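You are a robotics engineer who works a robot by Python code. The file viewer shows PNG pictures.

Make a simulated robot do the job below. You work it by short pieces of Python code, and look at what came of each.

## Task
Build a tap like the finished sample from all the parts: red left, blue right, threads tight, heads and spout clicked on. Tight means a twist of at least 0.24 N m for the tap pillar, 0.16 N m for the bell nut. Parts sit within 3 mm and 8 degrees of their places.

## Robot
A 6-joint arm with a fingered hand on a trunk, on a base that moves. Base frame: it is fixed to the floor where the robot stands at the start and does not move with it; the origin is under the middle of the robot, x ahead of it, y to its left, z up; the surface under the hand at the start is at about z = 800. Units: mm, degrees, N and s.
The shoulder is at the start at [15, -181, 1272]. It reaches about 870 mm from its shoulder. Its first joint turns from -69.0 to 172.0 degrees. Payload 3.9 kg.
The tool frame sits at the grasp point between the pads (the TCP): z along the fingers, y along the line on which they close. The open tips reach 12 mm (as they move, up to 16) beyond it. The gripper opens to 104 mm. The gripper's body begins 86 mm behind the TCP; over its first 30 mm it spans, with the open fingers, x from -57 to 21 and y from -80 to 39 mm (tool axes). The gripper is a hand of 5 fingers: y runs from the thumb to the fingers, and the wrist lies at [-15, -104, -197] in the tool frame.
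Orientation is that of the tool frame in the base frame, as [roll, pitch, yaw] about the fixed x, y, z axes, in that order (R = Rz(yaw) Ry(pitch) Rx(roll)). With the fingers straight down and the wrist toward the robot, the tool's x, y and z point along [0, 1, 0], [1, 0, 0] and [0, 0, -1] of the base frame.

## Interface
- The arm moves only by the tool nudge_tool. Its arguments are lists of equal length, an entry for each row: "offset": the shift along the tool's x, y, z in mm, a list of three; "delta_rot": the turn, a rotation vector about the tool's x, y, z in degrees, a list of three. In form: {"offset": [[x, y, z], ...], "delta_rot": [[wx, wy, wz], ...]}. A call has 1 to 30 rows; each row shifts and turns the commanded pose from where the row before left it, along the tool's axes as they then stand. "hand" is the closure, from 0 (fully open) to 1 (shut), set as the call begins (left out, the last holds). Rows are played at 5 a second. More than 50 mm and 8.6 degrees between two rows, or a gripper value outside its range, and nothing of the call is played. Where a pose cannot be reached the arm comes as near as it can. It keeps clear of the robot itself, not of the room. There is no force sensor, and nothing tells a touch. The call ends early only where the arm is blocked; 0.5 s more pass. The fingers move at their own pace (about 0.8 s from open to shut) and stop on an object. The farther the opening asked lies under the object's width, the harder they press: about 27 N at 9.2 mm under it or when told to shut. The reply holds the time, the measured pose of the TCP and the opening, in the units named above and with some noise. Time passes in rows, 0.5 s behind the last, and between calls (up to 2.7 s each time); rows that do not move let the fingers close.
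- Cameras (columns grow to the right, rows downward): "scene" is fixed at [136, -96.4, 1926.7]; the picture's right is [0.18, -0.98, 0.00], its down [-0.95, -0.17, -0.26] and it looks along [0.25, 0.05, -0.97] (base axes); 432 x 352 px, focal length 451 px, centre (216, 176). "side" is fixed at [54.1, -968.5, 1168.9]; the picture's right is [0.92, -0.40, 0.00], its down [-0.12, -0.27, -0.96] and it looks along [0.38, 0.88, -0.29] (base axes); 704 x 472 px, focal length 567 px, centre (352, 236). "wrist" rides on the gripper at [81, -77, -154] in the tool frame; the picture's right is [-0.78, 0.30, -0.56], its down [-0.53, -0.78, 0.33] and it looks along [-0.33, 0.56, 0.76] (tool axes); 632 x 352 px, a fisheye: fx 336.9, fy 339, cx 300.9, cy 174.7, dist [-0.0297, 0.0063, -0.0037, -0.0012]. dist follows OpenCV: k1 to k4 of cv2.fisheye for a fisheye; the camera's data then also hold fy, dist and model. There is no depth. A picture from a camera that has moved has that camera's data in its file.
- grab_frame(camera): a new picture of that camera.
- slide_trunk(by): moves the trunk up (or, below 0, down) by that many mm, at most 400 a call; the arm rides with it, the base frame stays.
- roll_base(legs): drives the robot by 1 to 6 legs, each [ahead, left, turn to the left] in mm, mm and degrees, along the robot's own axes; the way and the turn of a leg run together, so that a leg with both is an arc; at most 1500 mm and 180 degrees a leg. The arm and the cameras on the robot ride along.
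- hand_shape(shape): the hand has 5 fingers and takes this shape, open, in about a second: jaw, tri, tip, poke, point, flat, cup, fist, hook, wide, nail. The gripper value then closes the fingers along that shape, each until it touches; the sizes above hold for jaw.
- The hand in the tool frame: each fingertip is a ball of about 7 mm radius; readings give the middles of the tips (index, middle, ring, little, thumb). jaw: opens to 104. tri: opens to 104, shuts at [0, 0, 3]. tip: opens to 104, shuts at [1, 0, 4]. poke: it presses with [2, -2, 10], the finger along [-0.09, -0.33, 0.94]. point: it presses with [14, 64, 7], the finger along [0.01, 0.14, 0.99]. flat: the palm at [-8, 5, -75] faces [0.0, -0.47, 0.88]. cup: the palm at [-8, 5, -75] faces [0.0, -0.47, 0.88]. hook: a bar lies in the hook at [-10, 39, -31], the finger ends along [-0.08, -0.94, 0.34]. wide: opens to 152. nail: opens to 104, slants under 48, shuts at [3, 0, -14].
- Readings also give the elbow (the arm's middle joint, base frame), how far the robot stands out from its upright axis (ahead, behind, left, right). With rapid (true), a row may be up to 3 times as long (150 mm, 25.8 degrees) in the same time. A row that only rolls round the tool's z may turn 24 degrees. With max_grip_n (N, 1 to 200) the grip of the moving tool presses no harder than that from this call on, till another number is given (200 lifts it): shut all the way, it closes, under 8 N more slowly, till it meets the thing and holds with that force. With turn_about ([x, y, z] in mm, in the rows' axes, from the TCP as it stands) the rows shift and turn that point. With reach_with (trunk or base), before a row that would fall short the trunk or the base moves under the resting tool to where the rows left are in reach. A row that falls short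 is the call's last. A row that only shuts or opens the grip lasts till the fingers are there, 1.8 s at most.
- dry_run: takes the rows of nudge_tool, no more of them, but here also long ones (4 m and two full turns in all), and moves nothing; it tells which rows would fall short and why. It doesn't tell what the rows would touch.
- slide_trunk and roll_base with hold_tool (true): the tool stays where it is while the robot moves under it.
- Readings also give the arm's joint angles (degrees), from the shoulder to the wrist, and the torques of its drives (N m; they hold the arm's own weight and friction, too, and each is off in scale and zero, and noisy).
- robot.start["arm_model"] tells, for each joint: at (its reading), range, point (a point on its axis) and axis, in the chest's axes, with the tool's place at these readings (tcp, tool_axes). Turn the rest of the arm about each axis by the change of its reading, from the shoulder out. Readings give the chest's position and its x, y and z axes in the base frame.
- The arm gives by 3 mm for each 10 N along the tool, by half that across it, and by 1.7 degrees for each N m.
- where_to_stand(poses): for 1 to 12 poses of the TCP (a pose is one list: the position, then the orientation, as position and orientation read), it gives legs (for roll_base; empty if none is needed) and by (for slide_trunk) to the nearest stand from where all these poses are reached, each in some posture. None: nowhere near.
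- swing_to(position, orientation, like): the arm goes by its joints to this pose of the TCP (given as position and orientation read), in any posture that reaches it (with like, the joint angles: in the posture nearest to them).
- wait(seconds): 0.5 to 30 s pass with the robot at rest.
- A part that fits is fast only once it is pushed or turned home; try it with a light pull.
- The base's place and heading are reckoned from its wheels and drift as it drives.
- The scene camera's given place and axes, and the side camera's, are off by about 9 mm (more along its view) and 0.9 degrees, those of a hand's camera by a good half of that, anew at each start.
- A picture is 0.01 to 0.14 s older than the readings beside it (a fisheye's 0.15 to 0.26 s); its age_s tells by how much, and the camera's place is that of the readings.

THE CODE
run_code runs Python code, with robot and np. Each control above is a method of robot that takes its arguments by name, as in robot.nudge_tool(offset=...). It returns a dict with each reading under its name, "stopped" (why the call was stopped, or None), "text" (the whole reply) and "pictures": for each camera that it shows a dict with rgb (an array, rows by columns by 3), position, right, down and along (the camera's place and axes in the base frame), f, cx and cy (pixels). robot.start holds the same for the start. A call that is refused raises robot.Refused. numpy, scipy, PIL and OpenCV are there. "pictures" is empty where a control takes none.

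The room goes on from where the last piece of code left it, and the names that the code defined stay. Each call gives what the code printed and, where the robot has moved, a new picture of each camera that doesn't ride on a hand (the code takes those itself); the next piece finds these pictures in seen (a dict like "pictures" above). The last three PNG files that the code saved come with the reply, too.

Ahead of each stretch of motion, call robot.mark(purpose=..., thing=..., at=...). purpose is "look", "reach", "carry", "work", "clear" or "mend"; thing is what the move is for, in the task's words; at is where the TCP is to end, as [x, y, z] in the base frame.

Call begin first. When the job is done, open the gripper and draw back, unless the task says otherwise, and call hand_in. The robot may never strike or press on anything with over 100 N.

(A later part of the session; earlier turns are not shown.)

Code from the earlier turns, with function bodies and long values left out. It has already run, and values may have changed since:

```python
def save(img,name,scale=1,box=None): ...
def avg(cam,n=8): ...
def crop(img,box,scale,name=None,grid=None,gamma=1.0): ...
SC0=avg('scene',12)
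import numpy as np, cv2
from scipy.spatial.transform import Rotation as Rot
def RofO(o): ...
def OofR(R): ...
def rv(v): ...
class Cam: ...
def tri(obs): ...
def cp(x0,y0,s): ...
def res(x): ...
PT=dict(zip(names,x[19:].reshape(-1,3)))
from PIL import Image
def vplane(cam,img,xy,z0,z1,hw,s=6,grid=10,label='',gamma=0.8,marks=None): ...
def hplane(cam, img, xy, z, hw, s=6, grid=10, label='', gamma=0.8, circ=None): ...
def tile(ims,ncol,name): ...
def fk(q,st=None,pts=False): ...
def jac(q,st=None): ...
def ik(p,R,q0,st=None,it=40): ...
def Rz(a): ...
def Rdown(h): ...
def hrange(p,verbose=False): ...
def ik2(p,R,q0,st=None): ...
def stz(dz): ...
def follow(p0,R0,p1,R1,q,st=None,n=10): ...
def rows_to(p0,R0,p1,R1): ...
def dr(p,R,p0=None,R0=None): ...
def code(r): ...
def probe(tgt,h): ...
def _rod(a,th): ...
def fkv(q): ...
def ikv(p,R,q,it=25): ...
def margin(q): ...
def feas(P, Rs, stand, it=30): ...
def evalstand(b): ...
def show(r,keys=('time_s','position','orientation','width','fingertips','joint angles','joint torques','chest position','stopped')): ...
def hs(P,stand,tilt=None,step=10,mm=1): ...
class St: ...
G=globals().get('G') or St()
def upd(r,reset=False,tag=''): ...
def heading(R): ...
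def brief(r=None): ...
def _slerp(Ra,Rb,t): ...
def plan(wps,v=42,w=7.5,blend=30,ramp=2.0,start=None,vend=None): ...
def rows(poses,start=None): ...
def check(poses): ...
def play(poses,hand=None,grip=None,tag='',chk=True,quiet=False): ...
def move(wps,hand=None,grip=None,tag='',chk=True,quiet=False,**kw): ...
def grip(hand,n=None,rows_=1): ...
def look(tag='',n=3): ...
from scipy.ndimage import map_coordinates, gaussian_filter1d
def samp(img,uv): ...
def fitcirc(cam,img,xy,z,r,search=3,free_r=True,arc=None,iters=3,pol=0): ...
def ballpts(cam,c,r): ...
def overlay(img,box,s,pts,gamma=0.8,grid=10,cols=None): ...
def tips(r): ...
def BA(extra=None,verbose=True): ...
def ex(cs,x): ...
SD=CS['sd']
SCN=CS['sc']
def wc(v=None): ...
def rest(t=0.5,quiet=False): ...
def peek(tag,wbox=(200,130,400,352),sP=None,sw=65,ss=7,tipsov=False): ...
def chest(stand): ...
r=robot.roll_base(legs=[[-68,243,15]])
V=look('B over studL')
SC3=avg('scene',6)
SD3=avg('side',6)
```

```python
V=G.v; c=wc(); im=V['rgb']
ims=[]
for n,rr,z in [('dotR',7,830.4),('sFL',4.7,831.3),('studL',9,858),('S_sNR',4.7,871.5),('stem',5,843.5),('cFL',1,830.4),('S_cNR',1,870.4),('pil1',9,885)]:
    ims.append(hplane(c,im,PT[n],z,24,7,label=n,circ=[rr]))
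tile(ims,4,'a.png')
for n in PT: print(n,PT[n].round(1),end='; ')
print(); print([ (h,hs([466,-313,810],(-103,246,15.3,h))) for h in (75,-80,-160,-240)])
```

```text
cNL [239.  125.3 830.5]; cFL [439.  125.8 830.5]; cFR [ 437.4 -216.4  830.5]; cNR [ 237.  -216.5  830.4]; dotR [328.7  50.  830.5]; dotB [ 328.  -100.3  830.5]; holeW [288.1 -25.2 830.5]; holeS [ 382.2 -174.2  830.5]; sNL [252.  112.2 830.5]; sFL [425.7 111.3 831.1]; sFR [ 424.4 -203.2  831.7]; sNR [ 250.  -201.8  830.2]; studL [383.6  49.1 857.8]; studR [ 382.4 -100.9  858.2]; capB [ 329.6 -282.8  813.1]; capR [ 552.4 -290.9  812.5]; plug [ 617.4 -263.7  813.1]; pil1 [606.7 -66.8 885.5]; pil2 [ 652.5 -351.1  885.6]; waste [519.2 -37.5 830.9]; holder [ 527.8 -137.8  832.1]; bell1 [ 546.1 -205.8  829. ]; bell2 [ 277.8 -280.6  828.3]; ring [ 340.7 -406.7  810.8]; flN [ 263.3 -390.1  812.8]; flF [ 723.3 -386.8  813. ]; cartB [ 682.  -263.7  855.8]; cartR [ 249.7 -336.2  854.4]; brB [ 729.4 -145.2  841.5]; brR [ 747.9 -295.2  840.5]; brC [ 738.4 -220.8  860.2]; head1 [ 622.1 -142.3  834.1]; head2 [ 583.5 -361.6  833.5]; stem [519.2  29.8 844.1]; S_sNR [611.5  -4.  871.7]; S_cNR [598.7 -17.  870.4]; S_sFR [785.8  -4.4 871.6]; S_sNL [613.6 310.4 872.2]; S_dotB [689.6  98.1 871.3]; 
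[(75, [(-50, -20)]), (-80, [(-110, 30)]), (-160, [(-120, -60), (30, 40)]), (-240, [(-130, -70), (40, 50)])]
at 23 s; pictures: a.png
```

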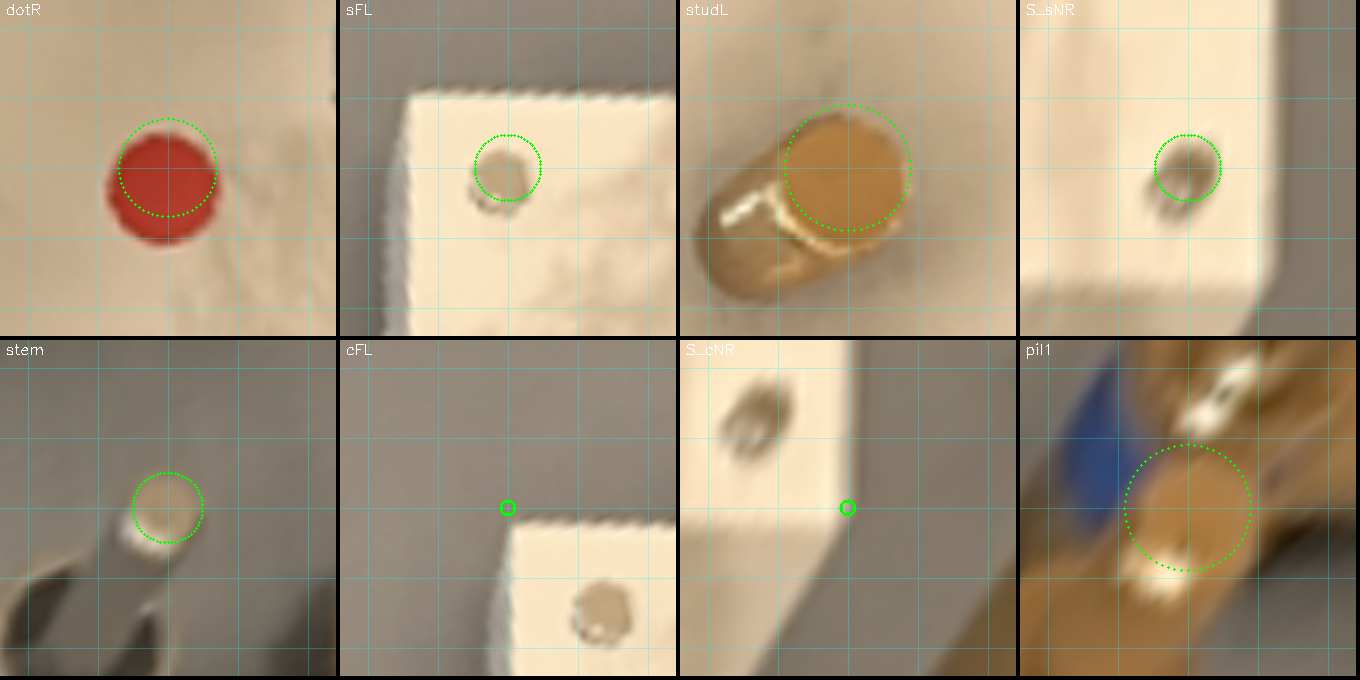

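```python
lib7=r'''
def handS(w,shape='tri'):
    f=lambda a: np.interp(w,[0,47,72,102],a)
    S=[]
    def chain(pts):
        for (a,ra),(b,rb) in zip(pts[:-1],pts[1:]):
            for t in np.linspace(0,1,4): S.append(np.r_[np.array(a)*(1-t)+np.array(b)*t,ra*(1-t)+rb*t])
    xs=(9,-9) if shape=='tri' else (1,)
    for x in xs: chain([((x,w/2+7.5,4),7.5),((x,f([22,44,54,63]),f([-2,-2,-5.5,-8])),7.5),((x,f([40,53,59,65]),f([-24,-28,-33,-35])),8.5),((x,36,-80),10)])
    chain([((0,-w/2-8,3),8.5),((0,f([-20,-39,-48.5,-57]),-15),8.5),((0,f([-28,-40,-46,-50]),-48),9.5),((0,-38,-78),13),((0,-50,-105),16)])
    cur=[(-28,0),(-46,-5)]+([] if shape=='tri' else [(-11,0)])
    for x,dz in cur: chain([((x,30,-80),9),((x,22+dz,-30+dz),8.5),((x+3,-2,-38+dz),7.5),((x+5,-7,-55+dz),7)])
    for x in (-42,-18,6): chain([((x,28,-88),14),((x,-20,-108),18),((x,-55,-135),20)])
    chain([((-15,-62,-143),36),((-15,-104,-197),48)])
    chain([((85,-84,-163),24),((30,-80,-160),14)])
    return np.array(S)
OB={}
def cyl(n,xy,r,z1,z0=800): OB[n]=('c',np.array(xy[:2],float),r,z0,z1)
def box(n,x0,x1,y0,y1,z1,z0=0): OB[n]=('b',np.array([x0,y0,z0],float),np.array([x1,y1,z1],float))
def caps(n,pts,r): OB[n]=('s',np.array(pts,float),r)
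def odist(o,P):
    if o[0]=='c':
        d=np.c_[np.linalg.norm(P[:,:2]-o[1],axis=1)-o[2],np.maximum(o[3]-P[:,2],P[:,2]-o[4])]
    elif o[0]=='b': d=np.maximum(o[1]-P,P-o[2])
    else: return np.linalg.norm(P[:,None]-o[1][None],axis=2).min(1)-o[2]
    return np.linalg.norm(np.maximum(d,0),axis=1)+np.minimum(d.max(1),0)
def clear(p,R,w,skip=(),shape='tri',k=2,extra=None):
    S=handS(w,shape)
    if extra is not None: S=np.r_[S,np.array(extra,float)]
    P=np.array(p)+S[:,:3]@R.T
    out=sorted([(round(float((odist(o,P)-S[:,3]).min()),1),n) for n,o in OB.items() if n not in skip and n.split('.')[0] not in skip])
    return out[:k]
def pathclear(poses,w,skip=(),shape='tri',extra=None):
    ps=[(G.pc,G.Rc)]+list(poses); best={}
    for (a,Ra),(b,Rb) in zip(ps[:-1],ps[1:]):
        for t in (0.25,0.5,0.75,1):
            for d,n in clear(a+(b-a)*t,_slerp(Ra,Rb,t),w,skip,shape,4,extra): best[n]=min(best.get(n,1e9),d)
    return sorted([(d,n) for n,d in best.items()])[:3]
def stand_now(dz=None):
    x,y,h=G.r['robot x, y, heading']; return (x,y,h,(G.r['chest position'][2]-1271.8)/0.97 if dz is None else dz)
'''
open('lib7.py','w').write(lib7); exec(lib7)
OFF=np.array([-2.3,0.7,0])
Q={n:PT[n]+OFF for n in PT}
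Q['flN']=np.array([466,-313,812.])+OFF; Q['cartR']=np.array([331.5,-336,855.])+OFF
box('wall',808,900,-2000,2000,3000); box('table',205,805,-455,345,800); box('plate',236,436.5,-216,125.5,830.4); box('sample',596,797,-17,325,871); box('sampletap',620,770,0,290,1150); box('nbtable',-300,312,-1200,-460,835)
for n,r_,z in [('studL',10,858),('studR',10,858),('capB',10.5,812),('capR',10.5,812),('plug',26,812),('pil1',17.5,885),('pil2',17.5,885),('waste',29,830),('holder',22,831),('bell1',20.5,828),('bell2',20.5,828),('ring',19,810),('flN',28,812),('flF',28,812),('cartB',8.5,855),('cartR',8.5,855),('brB',19,840),('brR',19,840),('brC',17,860),('head1',27,833),('head2',27,833),('stem',14.5,844)]: cyl(n,Q[n],r_,z)
caps('bridge.bar',[Q['brB']*t+Q['brR']*(1-t)-[0,0,27] for t in np.linspace(0,1,16)],10)
sp=[[x,-261.5,812.5] for x in np.arange(523,418,-8)]+[[418-47.5*np.sin(a),-309+47.5*np.cos(a),812.5] for a in np.linspace(0,np.pi,20)]+[[x,-356.5,812.5] for x in (426,434,442)]
caps('spout',np.array(sp)+OFF,12.5); caps('spray',np.array([[x,-411,811] for x in np.arange(392,490,8)])+OFF,13)
print(hs([517,-37,828],stand_now()),hs([286,-25,850],stand_now()))
for h in range(-90,61,15): print(h,clear([517,-37,829],Rdown(h),70,('waste','table')))
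```

```text
[(-80, 50)] [(-100, 130)]
-90 [(-6.0, 'sampletap'), (-3.2, 'stem')]
-75 [(1.7, 'stem'), (17.2, 'holder')]
-60 [(12.4, 'stem'), (21.2, 'holder')]
-45 [(14.1, 'pil1'), (24.7, 'stem')]
-30 [(7.1, 'pil1'), (32.7, 'plate')]
-15 [(7.6, 'pil1'), (24.7, 'sample')]
0 [(9.2, 'pil1'), (14.7, 'sample')]
15 [(15.8, 'sample'), (19.6, 'pil1')]
30 [(15.3, 'sample'), (17.5, 'pil1')]
45 [(15.0, 'pil1'), (16.8, 'stem')]
60 [(2.7, 'stem'), (18.2, 'pil1')]
at 23 s; pictures: none, as the robot has not moved
```

```python
def go(wps,hand=None,grip=None,settle=2,w_=None,skip=(),shape='tri',extra=None,minclear=3,**kw):
    P=plan(wps,**kw); w=w_ if w_ is not None else (104*(1-hand) if hand is not None else G.r['width'])
    pc=pathclear(P,w,skip,shape,extra); print('clear',pc,len(P))
    if pc[0][0]<minclear: raise RuntimeError('too close')
    t=check(P)
    if t: raise RuntimeError('dry run: '+t)
    return play(P+[P[-1]]*settle,hand,grip,chk=False)
def meas(xy,z,r,search=3,hw=36,v=None,arc=None,pol=0,free_r=True,cam=None,lab=''):
    v=v or G.v; c=cam or wc(v); cc,rr,e=fitcirc(c,v['rgb'],xy,z,r,search,free_r,arc,pol=pol)
    print(lab,'centre',cc.round(2),'r %.2f e %.2f'%(rr,e),'moved',(cc-np.array(xy[:2])).round(1))
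    G.ims.append(hplane(c,v['rgb'],cc,z,hw,int(200/hw),circ=[rr],grid=0,label=lab)); return cc
def sheet(extra=(),name='a.png',n=4): tile(G.ims+list(extra),n,name); G.ims=[]
G.ims=[]
robot.mark(purpose='reach',thing='waste flange',at=[517,-37,829])
go([([517,-37,885],Rdown(15))],hand=0.33)
V=look('above waste'); crop(V['rgb'],(0,0,632,352),2,'b.png',20)
cw=meas(Q['waste'],830.6,15,3,lab='waste bore'); meas(Q['waste'],830,28.5,2.5,lab='waste rim'); meas(Q['stem'],844,5,2.5,lab='stem'); sheet()
```

```text
clear [(23.5, 'pil1'), (27.7, 'sample'), (41.4, 'studL')] 7
t 25.2 p [518.8, -34.3, 885.5] h 14.9 z-ax [-0.001, 0.003, -1.0] w 70.7 | p-cmd [1.8 2.7 0.5] rot [ 0.19  0.05 -0.1 ] |  
waste bore centre [515.03 -36.16] r 16.36 e 0.24 moved [-1.9  0.6]
waste rim centre [516.   -36.85] r 29.22 e 0.14 moved [-0.9 -0.1]
stem centre [517.94  31.32] r 5.04 e 0.12 moved [1.  0.8]
at 25 s; pictures: scene, side, b.png, a.png
```

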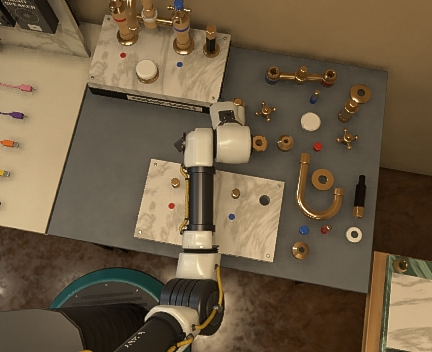

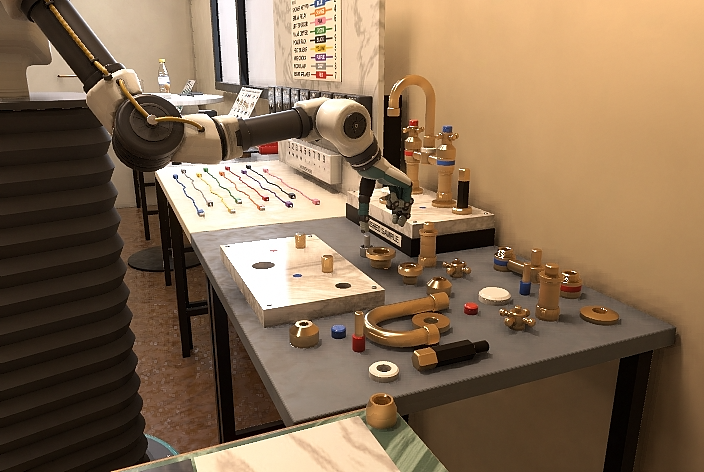

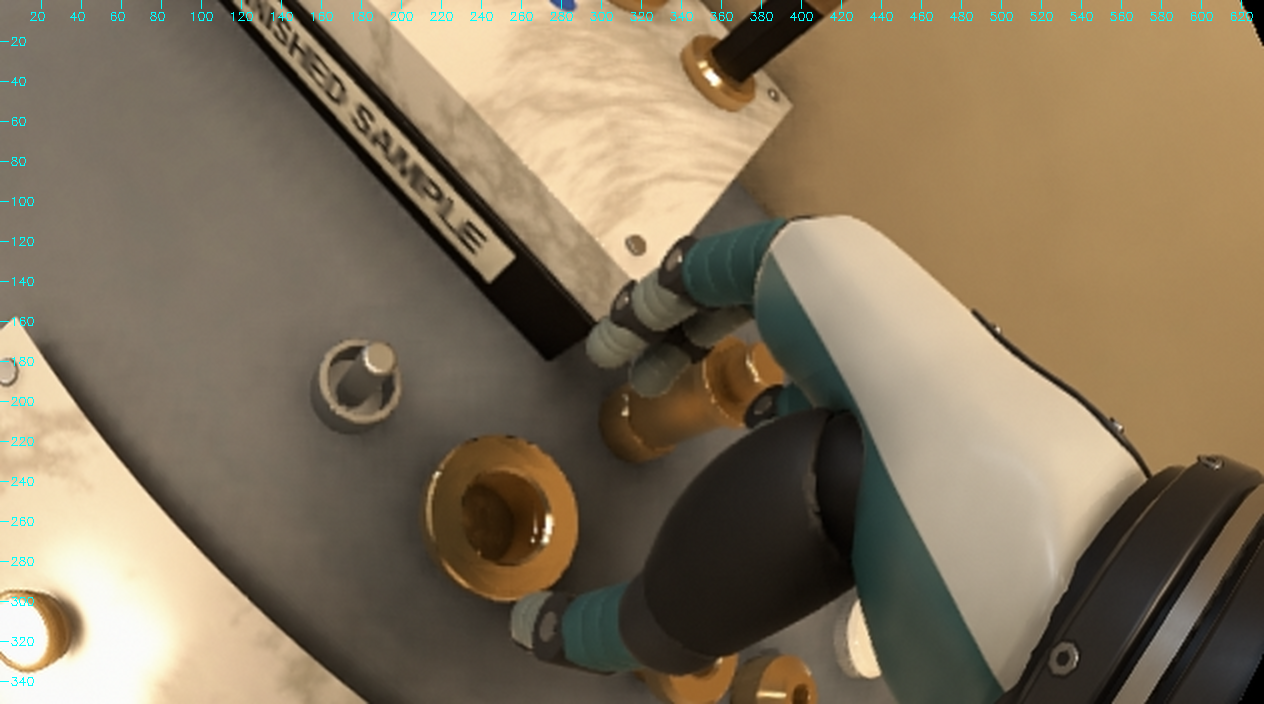

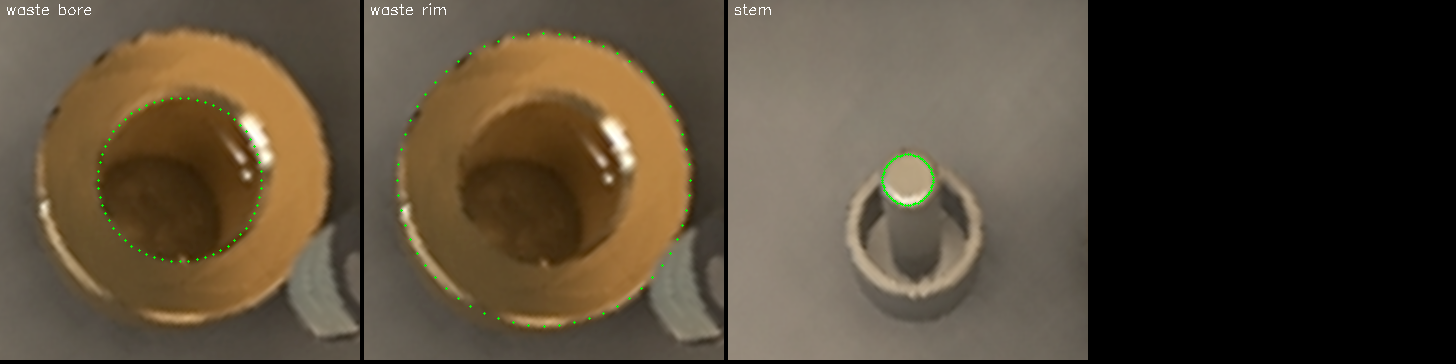

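```python
def err(): return G.p-G.pc
def to(p,R,**kw):
    return go([(np.array(p,float)-err(),R)],**kw)
to([516.3,-37,828.3],Rdown(15),v=22,skip=('waste',),settle=0)
grip(0.62,10); print(G.r['fingertips'])
V=peek('grip waste',tipsov=True,sw=45,ss=9)
```

```text
clear [(16.3, 'table'), (18.2, 'sample'), (19.1, 'pil1')] 5
t 27.2 p [515.5, -38.2, 827.9] h 14.9 z-ax [-0.001, 0.003, -1.0] w 70.7 | p-cmd [1.  1.5 0.1] rot [ 0.19  0.05 -0.1 ] |  
t 28.5 p [515.6, -38.4, 827.8] h 14.9 z-ax [-0.001, 0.003, -1.0] w 48.4 | p-cmd [1.1 1.3 0. ] rot [ 0.19  0.05 -0.1 ] |  
[[8.3, 29.8, 4.2], [-8.9, 29.7, 4.3], [-25.0, -7.0, -60.6], [-36.5, -8.3, -66.8], [0.2, -33.6, 3.3]]
at 29 s; pictures: scene, side, a.png
```

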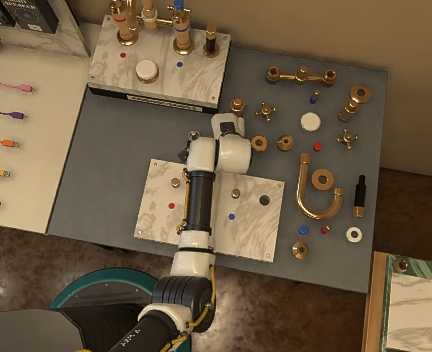

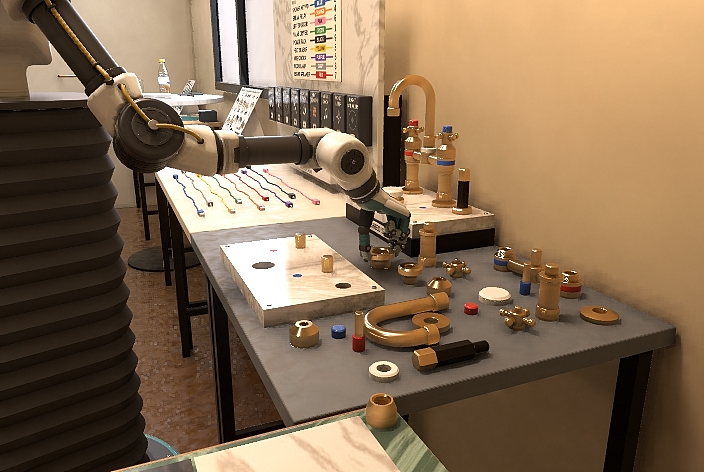

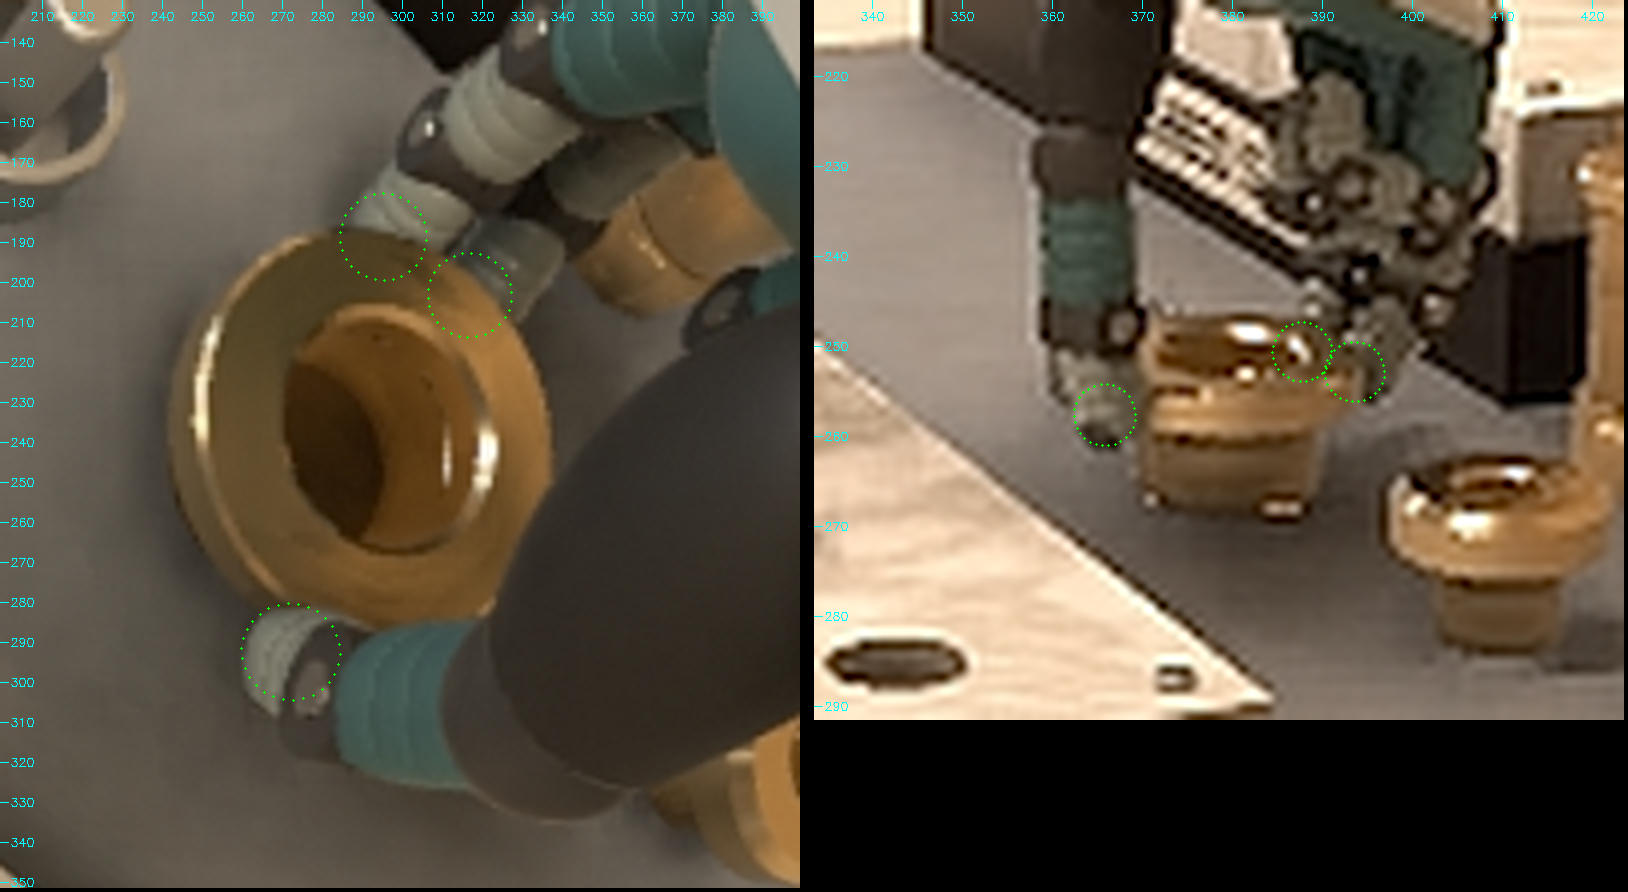

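```python
def toolpt(P): return G.R.T@(np.array(P)-G.p)
cw=meas([515.5,-38.4],830.3,28.3,2.5,lab='rim gripped'); cb=meas([515.5,-38.4],830.6,17.8,1.5,lab='bore'); print(toolpt(np.r_[cw,830.3]))
Vg=G.v
robot.mark(purpose='carry',thing='waste flange',at=[286,-25,842])
w0_=G.r['width']
go([(G.pc+[0,0,30],G.Rc)],v=15,skip=('waste',),settle=1); print(G.r['fingertips'])
V=look('lift waste')
sheet([crop(Vg['rgb'],(230,170,350,310),3),crop(V['rgb'],(230,170,350,310),3)])
```

```text
rim gripped centre [515.65 -38.48] r 28.42 e 0.26 moved [ 0.1 -0.1]
bore centre [515.42 -38.66] r 17.61 e 0.20 moved [-0.1 -0.3]
[-0.08  0.02 -2.5 ]
clear [(17.2, 'table'), (21.9, 'pil1'), (23.8, 'sample')] 4
t 29.7 p [517.1, -38.1, 857.8] h 14.8 z-ax [-0.003, 0.003, -1.0] w 48.2 | p-cmd [2.6 1.6 0. ] rot [ 0.17  0.15 -0.2 ] |  
[[8.3, 29.8, 4.2], [-8.9, 29.7, 4.3], [-25.2, -4.7, -65.2], [-37.1, -5.3, -71.5], [1.2, -35.0, 2.8]]
at 30 s; pictures: scene, side, a.png
```

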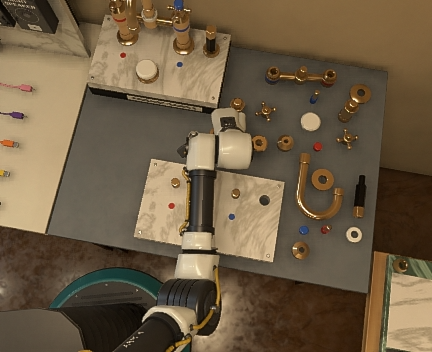

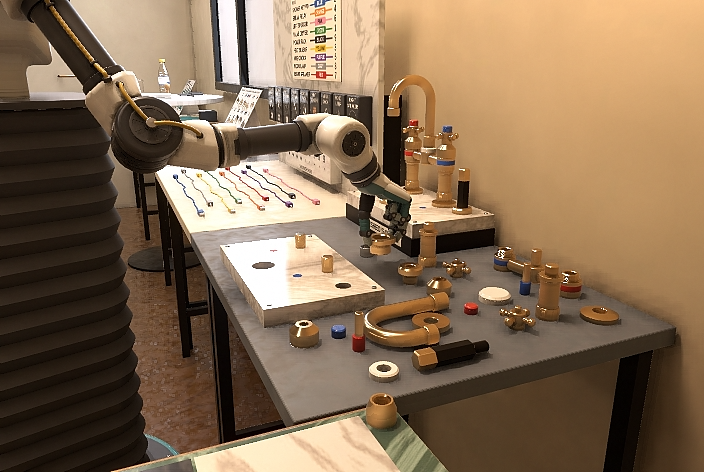

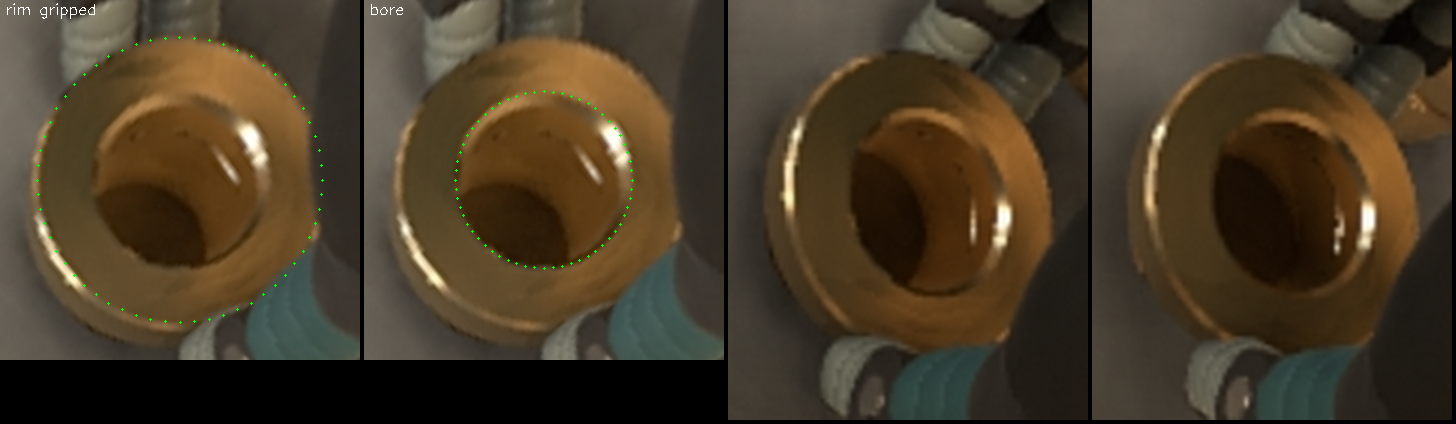

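```python
HW=[[0,0,20,20],[0,0,2,29]]
go([([505,-36,880],Rdown(15)),([285,-26,884],Rdown(5))],skip=('waste',),extra=[[0,0,8,20]],v=38,blend=20)
V=look('over holeW'); crop(V['rgb'],(0,0,632,352),2,'b.png',20)
hw_=meas([286,-25],830.4,20.5,3,lab='holeW',arc=(60,240)); meas([326,50.5],830.4,8,3,lab='dotR')
zt=G.p[2]+2.5; cw=meas(G.p,zt,28.4,2,lab='rim'); cb=meas(G.p,zt+.3,17.6,1.5,lab='bore'); print(toolpt(np.r_[cb,zt])); sheet()
```

```text
clear [(22.9, 'pil1'), (22.9, 'plate'), (28.8, 'sample')] 9
t 32.5 p [284.8, -26.3, 886.6] h 4.9 z-ax [-0.0, 0.002, -1.0] w 47.5 | p-cmd [-0.2 -0.3  2.6] rot [ 0.1   0.01 -0.1 ] |  
holeW centre [286.18 -24.  ] r 20.56 e 0.12 moved [0.2 1. ]
dotR centre [327.4  51.2] r 7.93 e 0.13 moved [1.4 0.7]
rim centre [283.44 -24.23] r 27.91 e 0.28 moved [-1.4  2.1]
bore centre [283.02 -24.75] r 17.31 e 0.19 moved [-1.8  1.5]
[ 1.7  -1.64 -2.5 ]
at 33 s; pictures: scene, side, b.png, a.png
```

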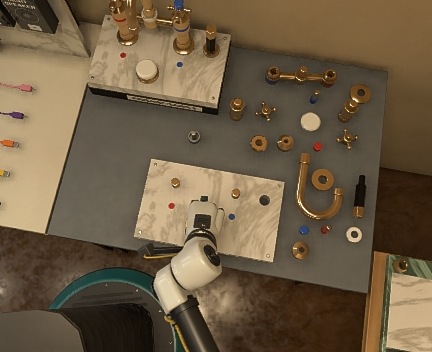

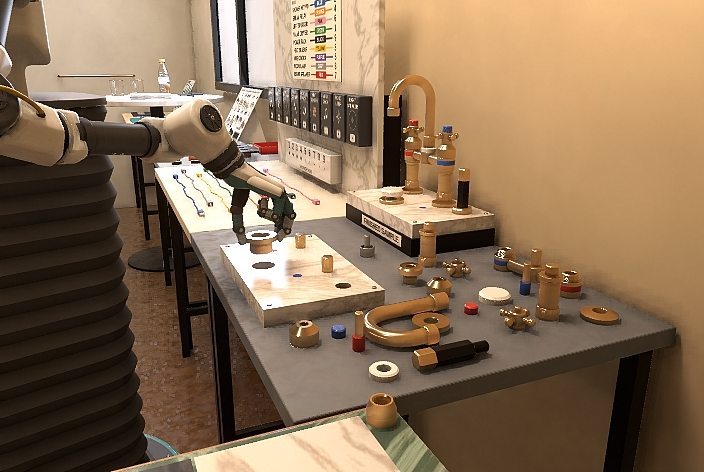

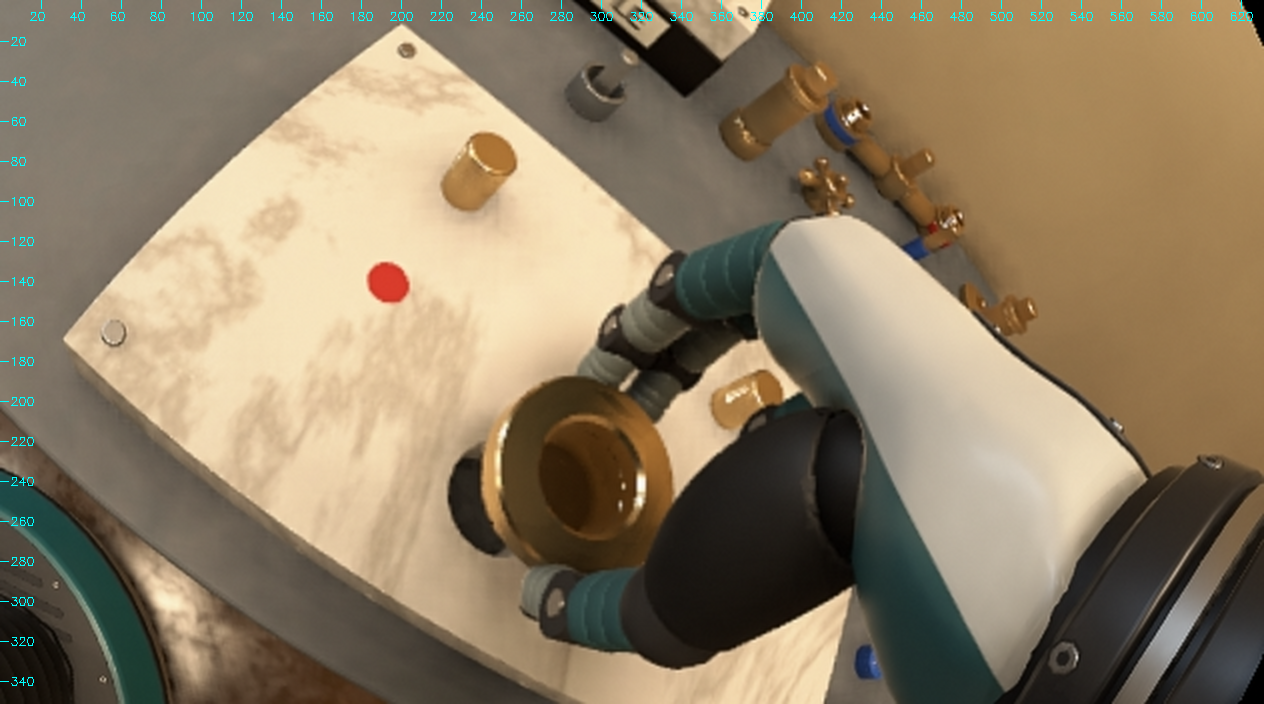

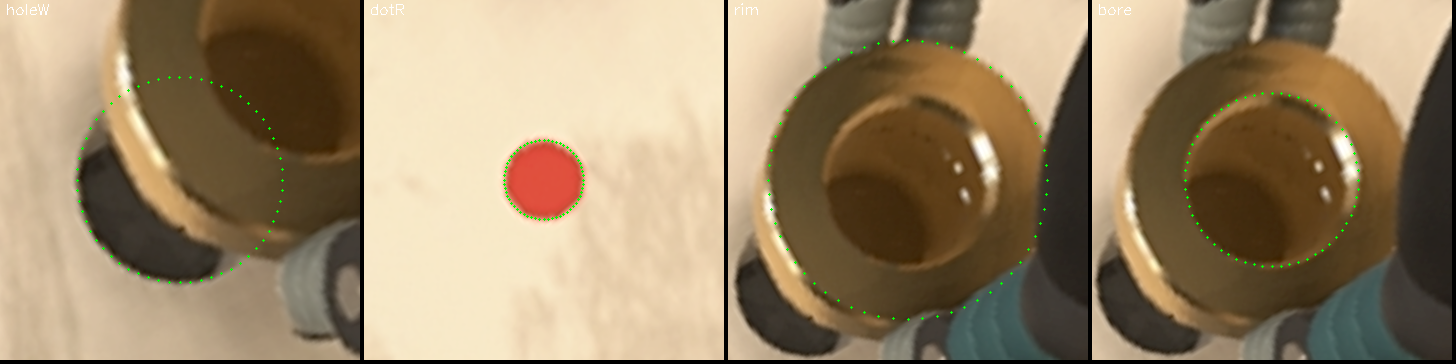

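```python
for i in range(7,len(G.views)):
    v=G.views[i]; R=RofO(v['r']['orientation'])
    print(i,v['tag'],'camtool',R.T@(Cam(v).pos-v['r']['position']), np.degrees(Rot.from_matrix((R.T@Cam(v).R)@(RofO(G.views[0]['r']['orientation']).T@Cam(G.views[0]).R).T).as_rotvec()),'fk',fk(np.array(v['r']['joint angles']),v['r'])[0]-v['r']['position'])
sdv=avg('side',5)
tile([crop(v['rgb'],(230,170,350,310),4,grid=10) for v in (Vg,G.views[-2],G.v)]+[vplane(SD,sdv['rgb'],PT['holeW'],815,900,40,6)],4,'a.png')
print(G.r['fingertips'])
```

```text
7 grip2 flN camtool [  83.94  -77.94 -155.38] [-0.01  0.23  0.18] fk [1.18 5.31 3.21]
8 lift flN camtool [  80.32  -76.84 -154.75] [-0.01  0.15 -0.13] fk [-1.11  2.31  3.45]
9 hold flN camtool [  80.19  -76.87 -154.85] [ 0.    0.16 -0.11] fk [-1.26  2.31  3.52]
10 B over studL camtool [  80.23  -76.69 -155.66] [-0.08  0.31 -0.  ] fk [0.25 2.02 2.63]
11 above waste camtool [  80.57  -76.39 -155.02] [-0.08  0.2  -0.07] fk [-1.37  1.3   1.71]
12 grip waste camtool [  80.95  -76.6  -156.12] [0.03 0.11 0.02] fk [-0.32  1.71  3.66]
13 lift waste camtool [  81.26  -78.34 -154.68] [-0.03  0.22  0.04] fk [-2.25  1.48  1.55]
14 over holeW camtool [  81.01  -76.58 -154.26] [-0.09  0.25  0.  ] fk [-0.42  3.08  3.4 ]
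[[8.3, 29.8, 4.2], [-9.2, 28.5, 4.1], [-25.2, -4.7, -65.2], [-37.1, -5.3, -71.5], [0.8, -34.5, 3.1]]
at 33 s; pictures: a.png
```

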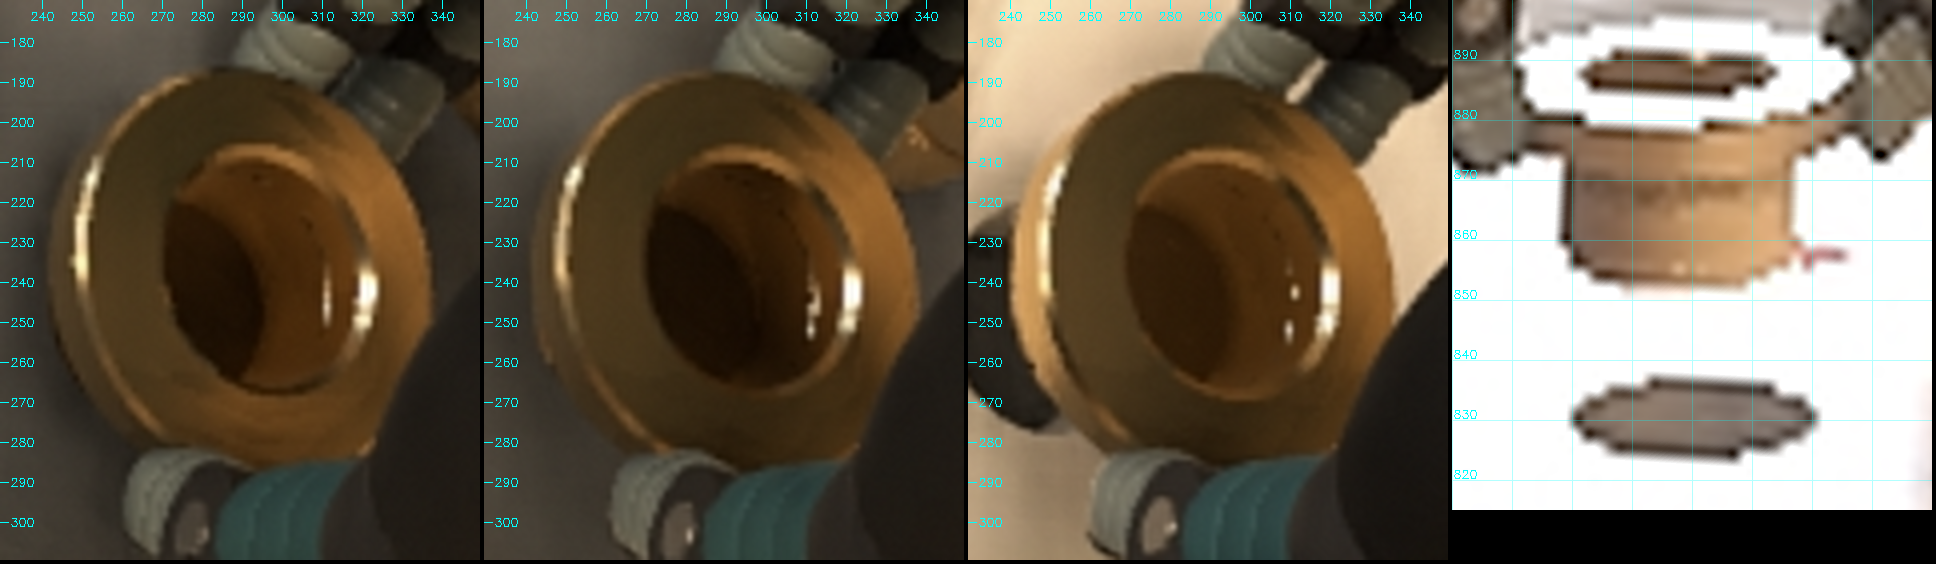

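```python
lib8=r'''
def sideaxis(img,xy,zb,r,search=4,cam=None,dr=1.2,lab=''):
    cam=cam or SD; xy=np.array(xy[:2],float); v=xy-cam.pos[:2]; v/=np.linalg.norm(v); u=np.array([v[1],-v[0]])
    t=np.arange(-r-search-3,r+search+3,0.1); zs=np.arange(zb[0],zb[1]+.01,0.5); T,Z=np.meshgrid(t,zs)
    a=samp(img,cam.proj(np.stack([xy[0]+u[0]*T,xy[1]+u[1]*T,Z],-1)))
    a=np.concatenate([np.log(np.clip(a,0,None)+15)],-1)
    ch=np.stack([a.mean(2)*1.0,(a[...,0]-a[...,2])*1.5],-1)
    g=np.linalg.norm(gaussian_filter1d(ch,4,axis=1,order=1),axis=2).mean(0); g=np.sqrt(g)
    best=max((np.interp(c-q,t,g)+np.interp(c+q,t,g),c,q) for c in np.arange(-search,search,0.05) for q in np.arange(r-dr,r+dr+.01,0.1))
    print(lab,'side offset %.2f r %.2f'%best[1:],'u',u.round(2)); return best[1],u
def sview(img,xy,z0,z1,hw=30,s=7,lines=(),lab=''):
    a=vplane(SD,img,xy,z0,z1,hw,s,label=lab,grid=10)
    for c,za,zb in lines: cv2.line(a,(int(round((hw+c)*s)),int((z1-za)*s)),(int(round((hw+c)*s)),int((z1-zb)*s)),(0,255,0),1)
    return a
def rel(d,v=15,settle=2,R=None,**kw):
    P=plan([(G.pc+np.array(d,float),G.Rc if R is None else R)],v=v)
    return play(P+[P[-1]]*settle,chk=False,**kw)
'''
open('lib8.py','w').write(lib8); exec(lib8)
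o1,u=sideaxis(sdv['rgb'],PT['holeW'],(860,872),19.3); o2,_=sideaxis(sdv['rgb'],PT['holeW'],(829.5,831),20.5)
rel([2.9,1.0,-23],v=12)
V=look('near holeW'); sdv=avg('side',5)
o1,u=sideaxis(sdv['rgb'],PT['holeW'],(838,850),19.3)
meas([327,51],830.4,8,3,lab='dotR'); zt=G.p[2]+1.2; cb=meas(G.p,zt+.3,17.6,2.5,lab='bore')
sheet([sview(sdv['rgb'],PT['holeW'],815,880,40,6),crop(V['rgb'],(200,150,380,330),3)])
```

```text
side offset -2.40 r 18.90 u [ 0.97 -0.24]
 side offset 0.40 r 20.00 u [ 0.97 -0.24]
t 34.7 p [289.1, -25.8, 863.6] h 4.9 z-ax [-0.002, 0.002, -1.0] w 46.9 | p-cmd [ 1.2 -0.8  2.6] rot [ 0.09  0.11 -0.1 ] |  
 side offset 1.70 r 18.90 u [ 0.97 -0.24]
dotR centre [326.21  50.14] r 7.80 e 0.10 moved [-0.8 -0.9]
bore centre [286.38 -25.31] r 17.35 e 0.26 moved [-2.7  0.5]
at 35 s; pictures: scene, side
```

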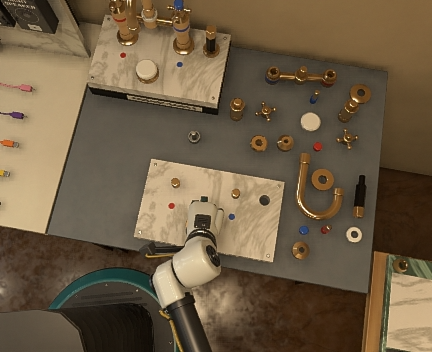

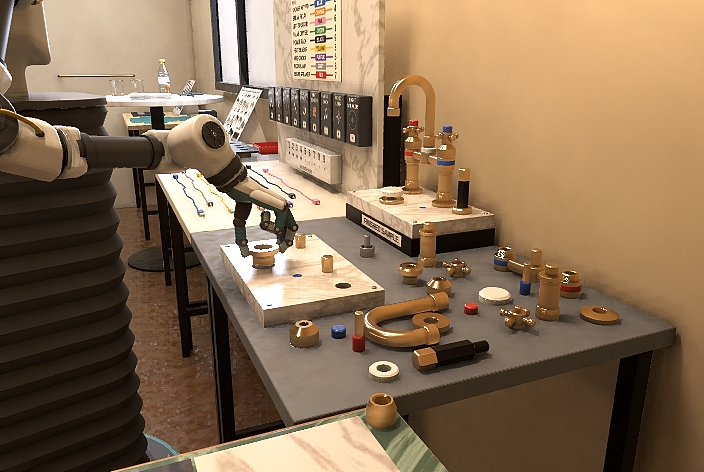

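View /workdir/runs/start0/a.png

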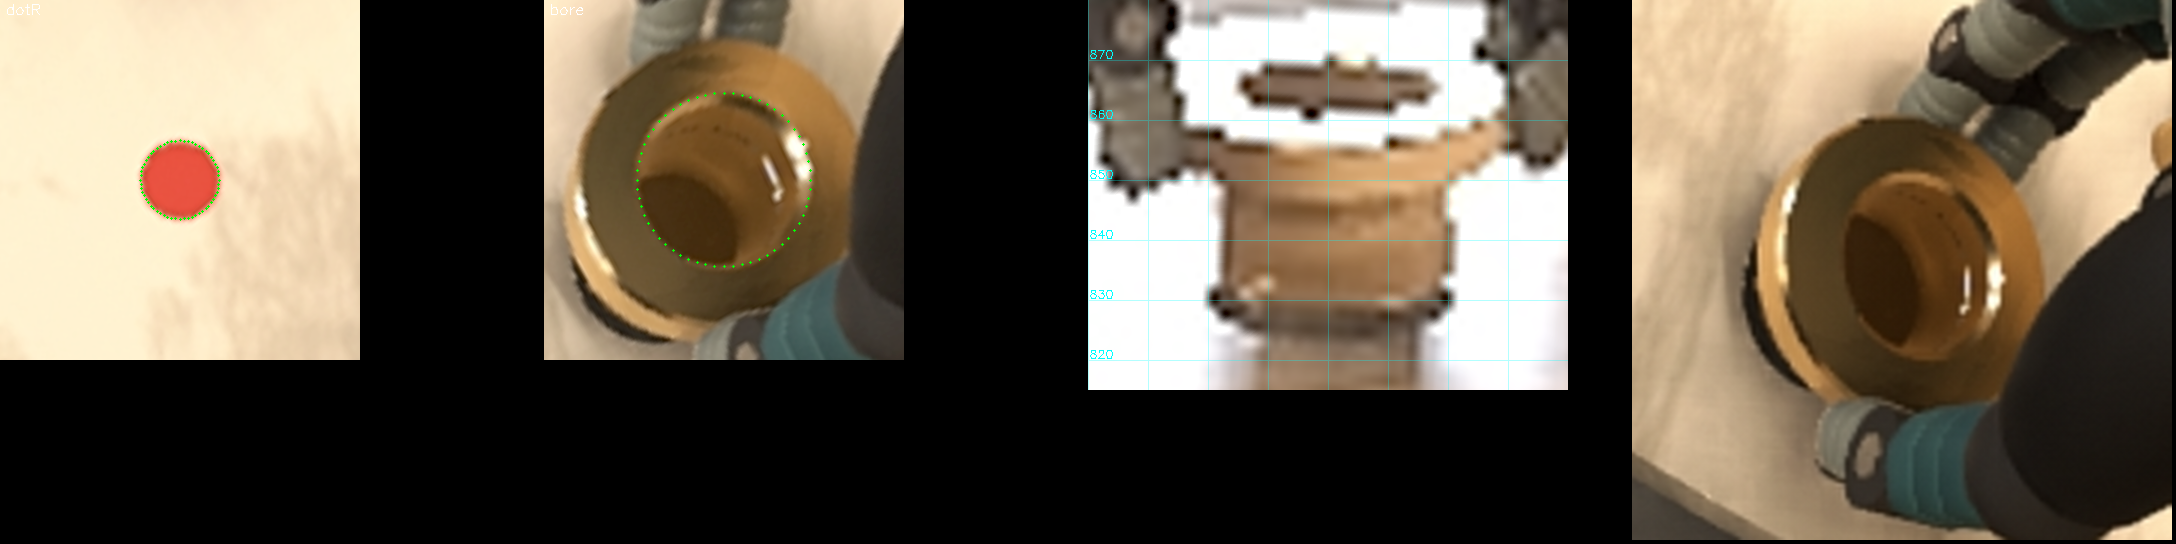

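```python
def tile(ims,ncol,name):
    rows_=[ims[i:i+ncol] for i in range(0,len(ims),ncol)]; H=[max(i.shape[0] for i in r)+4 for r in rows_]; W=max(sum(i.shape[1]+4 for i in r) for r in rows_)
    out=np.zeros((sum(H),W,3),np.uint8); y=0
    for r,h in zip(rows_,H):
        x=0
        for i in r: out[y:y+i.shape[0],x:x+i.shape[1]]=i; x+=i.shape[1]+4
        y+=h
    s=1900/max(out.shape[:2])
    if s<1: out=cv2.resize(out,None,fx=s,fy=s,interpolation=cv2.INTER_AREA)
    Image.fromarray(out).save(name)
tq0=np.array(G.r['joint torques']); p=G.pc+[-1.0,0.3,0]
play([(p+[0,0,-z],G.Rc) for z in (1,3.5,6.5,10,14,18,20,20)],chk=False); print(np.array(G.r['joint torques'])-tq0)
V=look('in holeW'); sdv=avg('side',5)
sheet([sview(sdv['rgb'],PT['holeW'],815,880,45,7),crop(V['rgb'],(200,150,380,330),3)])
```

```text
t 36.4 p [287.8, -24.9, 841.7] h 4.9 z-ax [-0.0, 0.002, -1.0] w 46.9 | p-cmd [ 0.9 -0.2  0.7] rot [ 0.1   0.01 -0.1 ] |  
[-0.7  -0.13  0.02  0.1   0.    0.18  0.04]
at 36 s; pictures: scene, side, a.png
```

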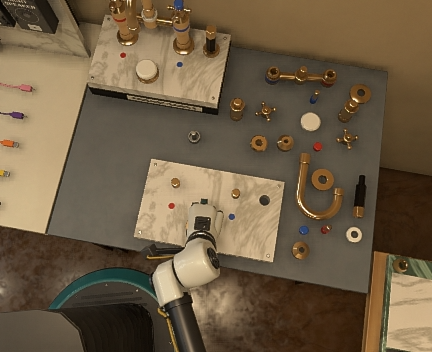

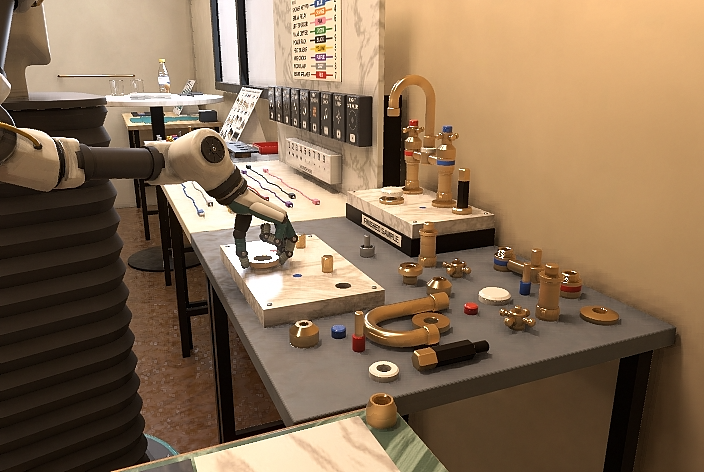

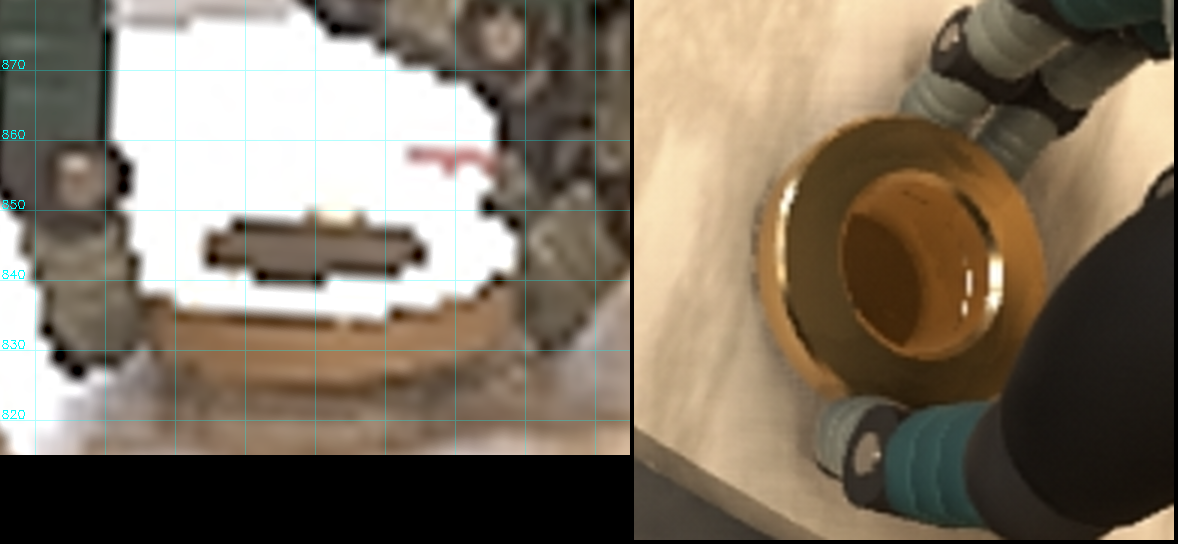

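```python
robot.mark(purpose='work',thing='waste flange',at=[287,-25,848])
p=G.pc.copy()
play([(p,G.Rc)]*2+[(p+[0,0,z],G.Rc) for z in (5,12,17,17)],hand=0.38,chk=False)
V=look('waste released'); sdv=avg('side',5)
meas([326,50],830.4,8,3,lab='dotR'); meas([286,-25],838.6,17.6,3,lab='bore')
sheet([sview(sdv['rgb'],PT['holeW'],815,880,45,7),sview(SD3['rgb'],PT['holeW']+PT['S_sNR']-PT['sNR'],855,920,45,7)])
```

```text
t 38.4 p [289.2, -23.9, 859.4] h 4.9 z-ax [-0.002, 0.002, -1.0] w 66.4 | p-cmd [2.3 0.8 1.4] rot [ 0.09  0.11 -0.1 ] |  
dotR centre [328.9   51.83] r 7.94 e 0.10 moved [2.9 1.8]
bore centre [287.39 -23.83] r 17.82 e 0.14 moved [1.4 1.2]
at 38 s; pictures: scene, side, a.png
```

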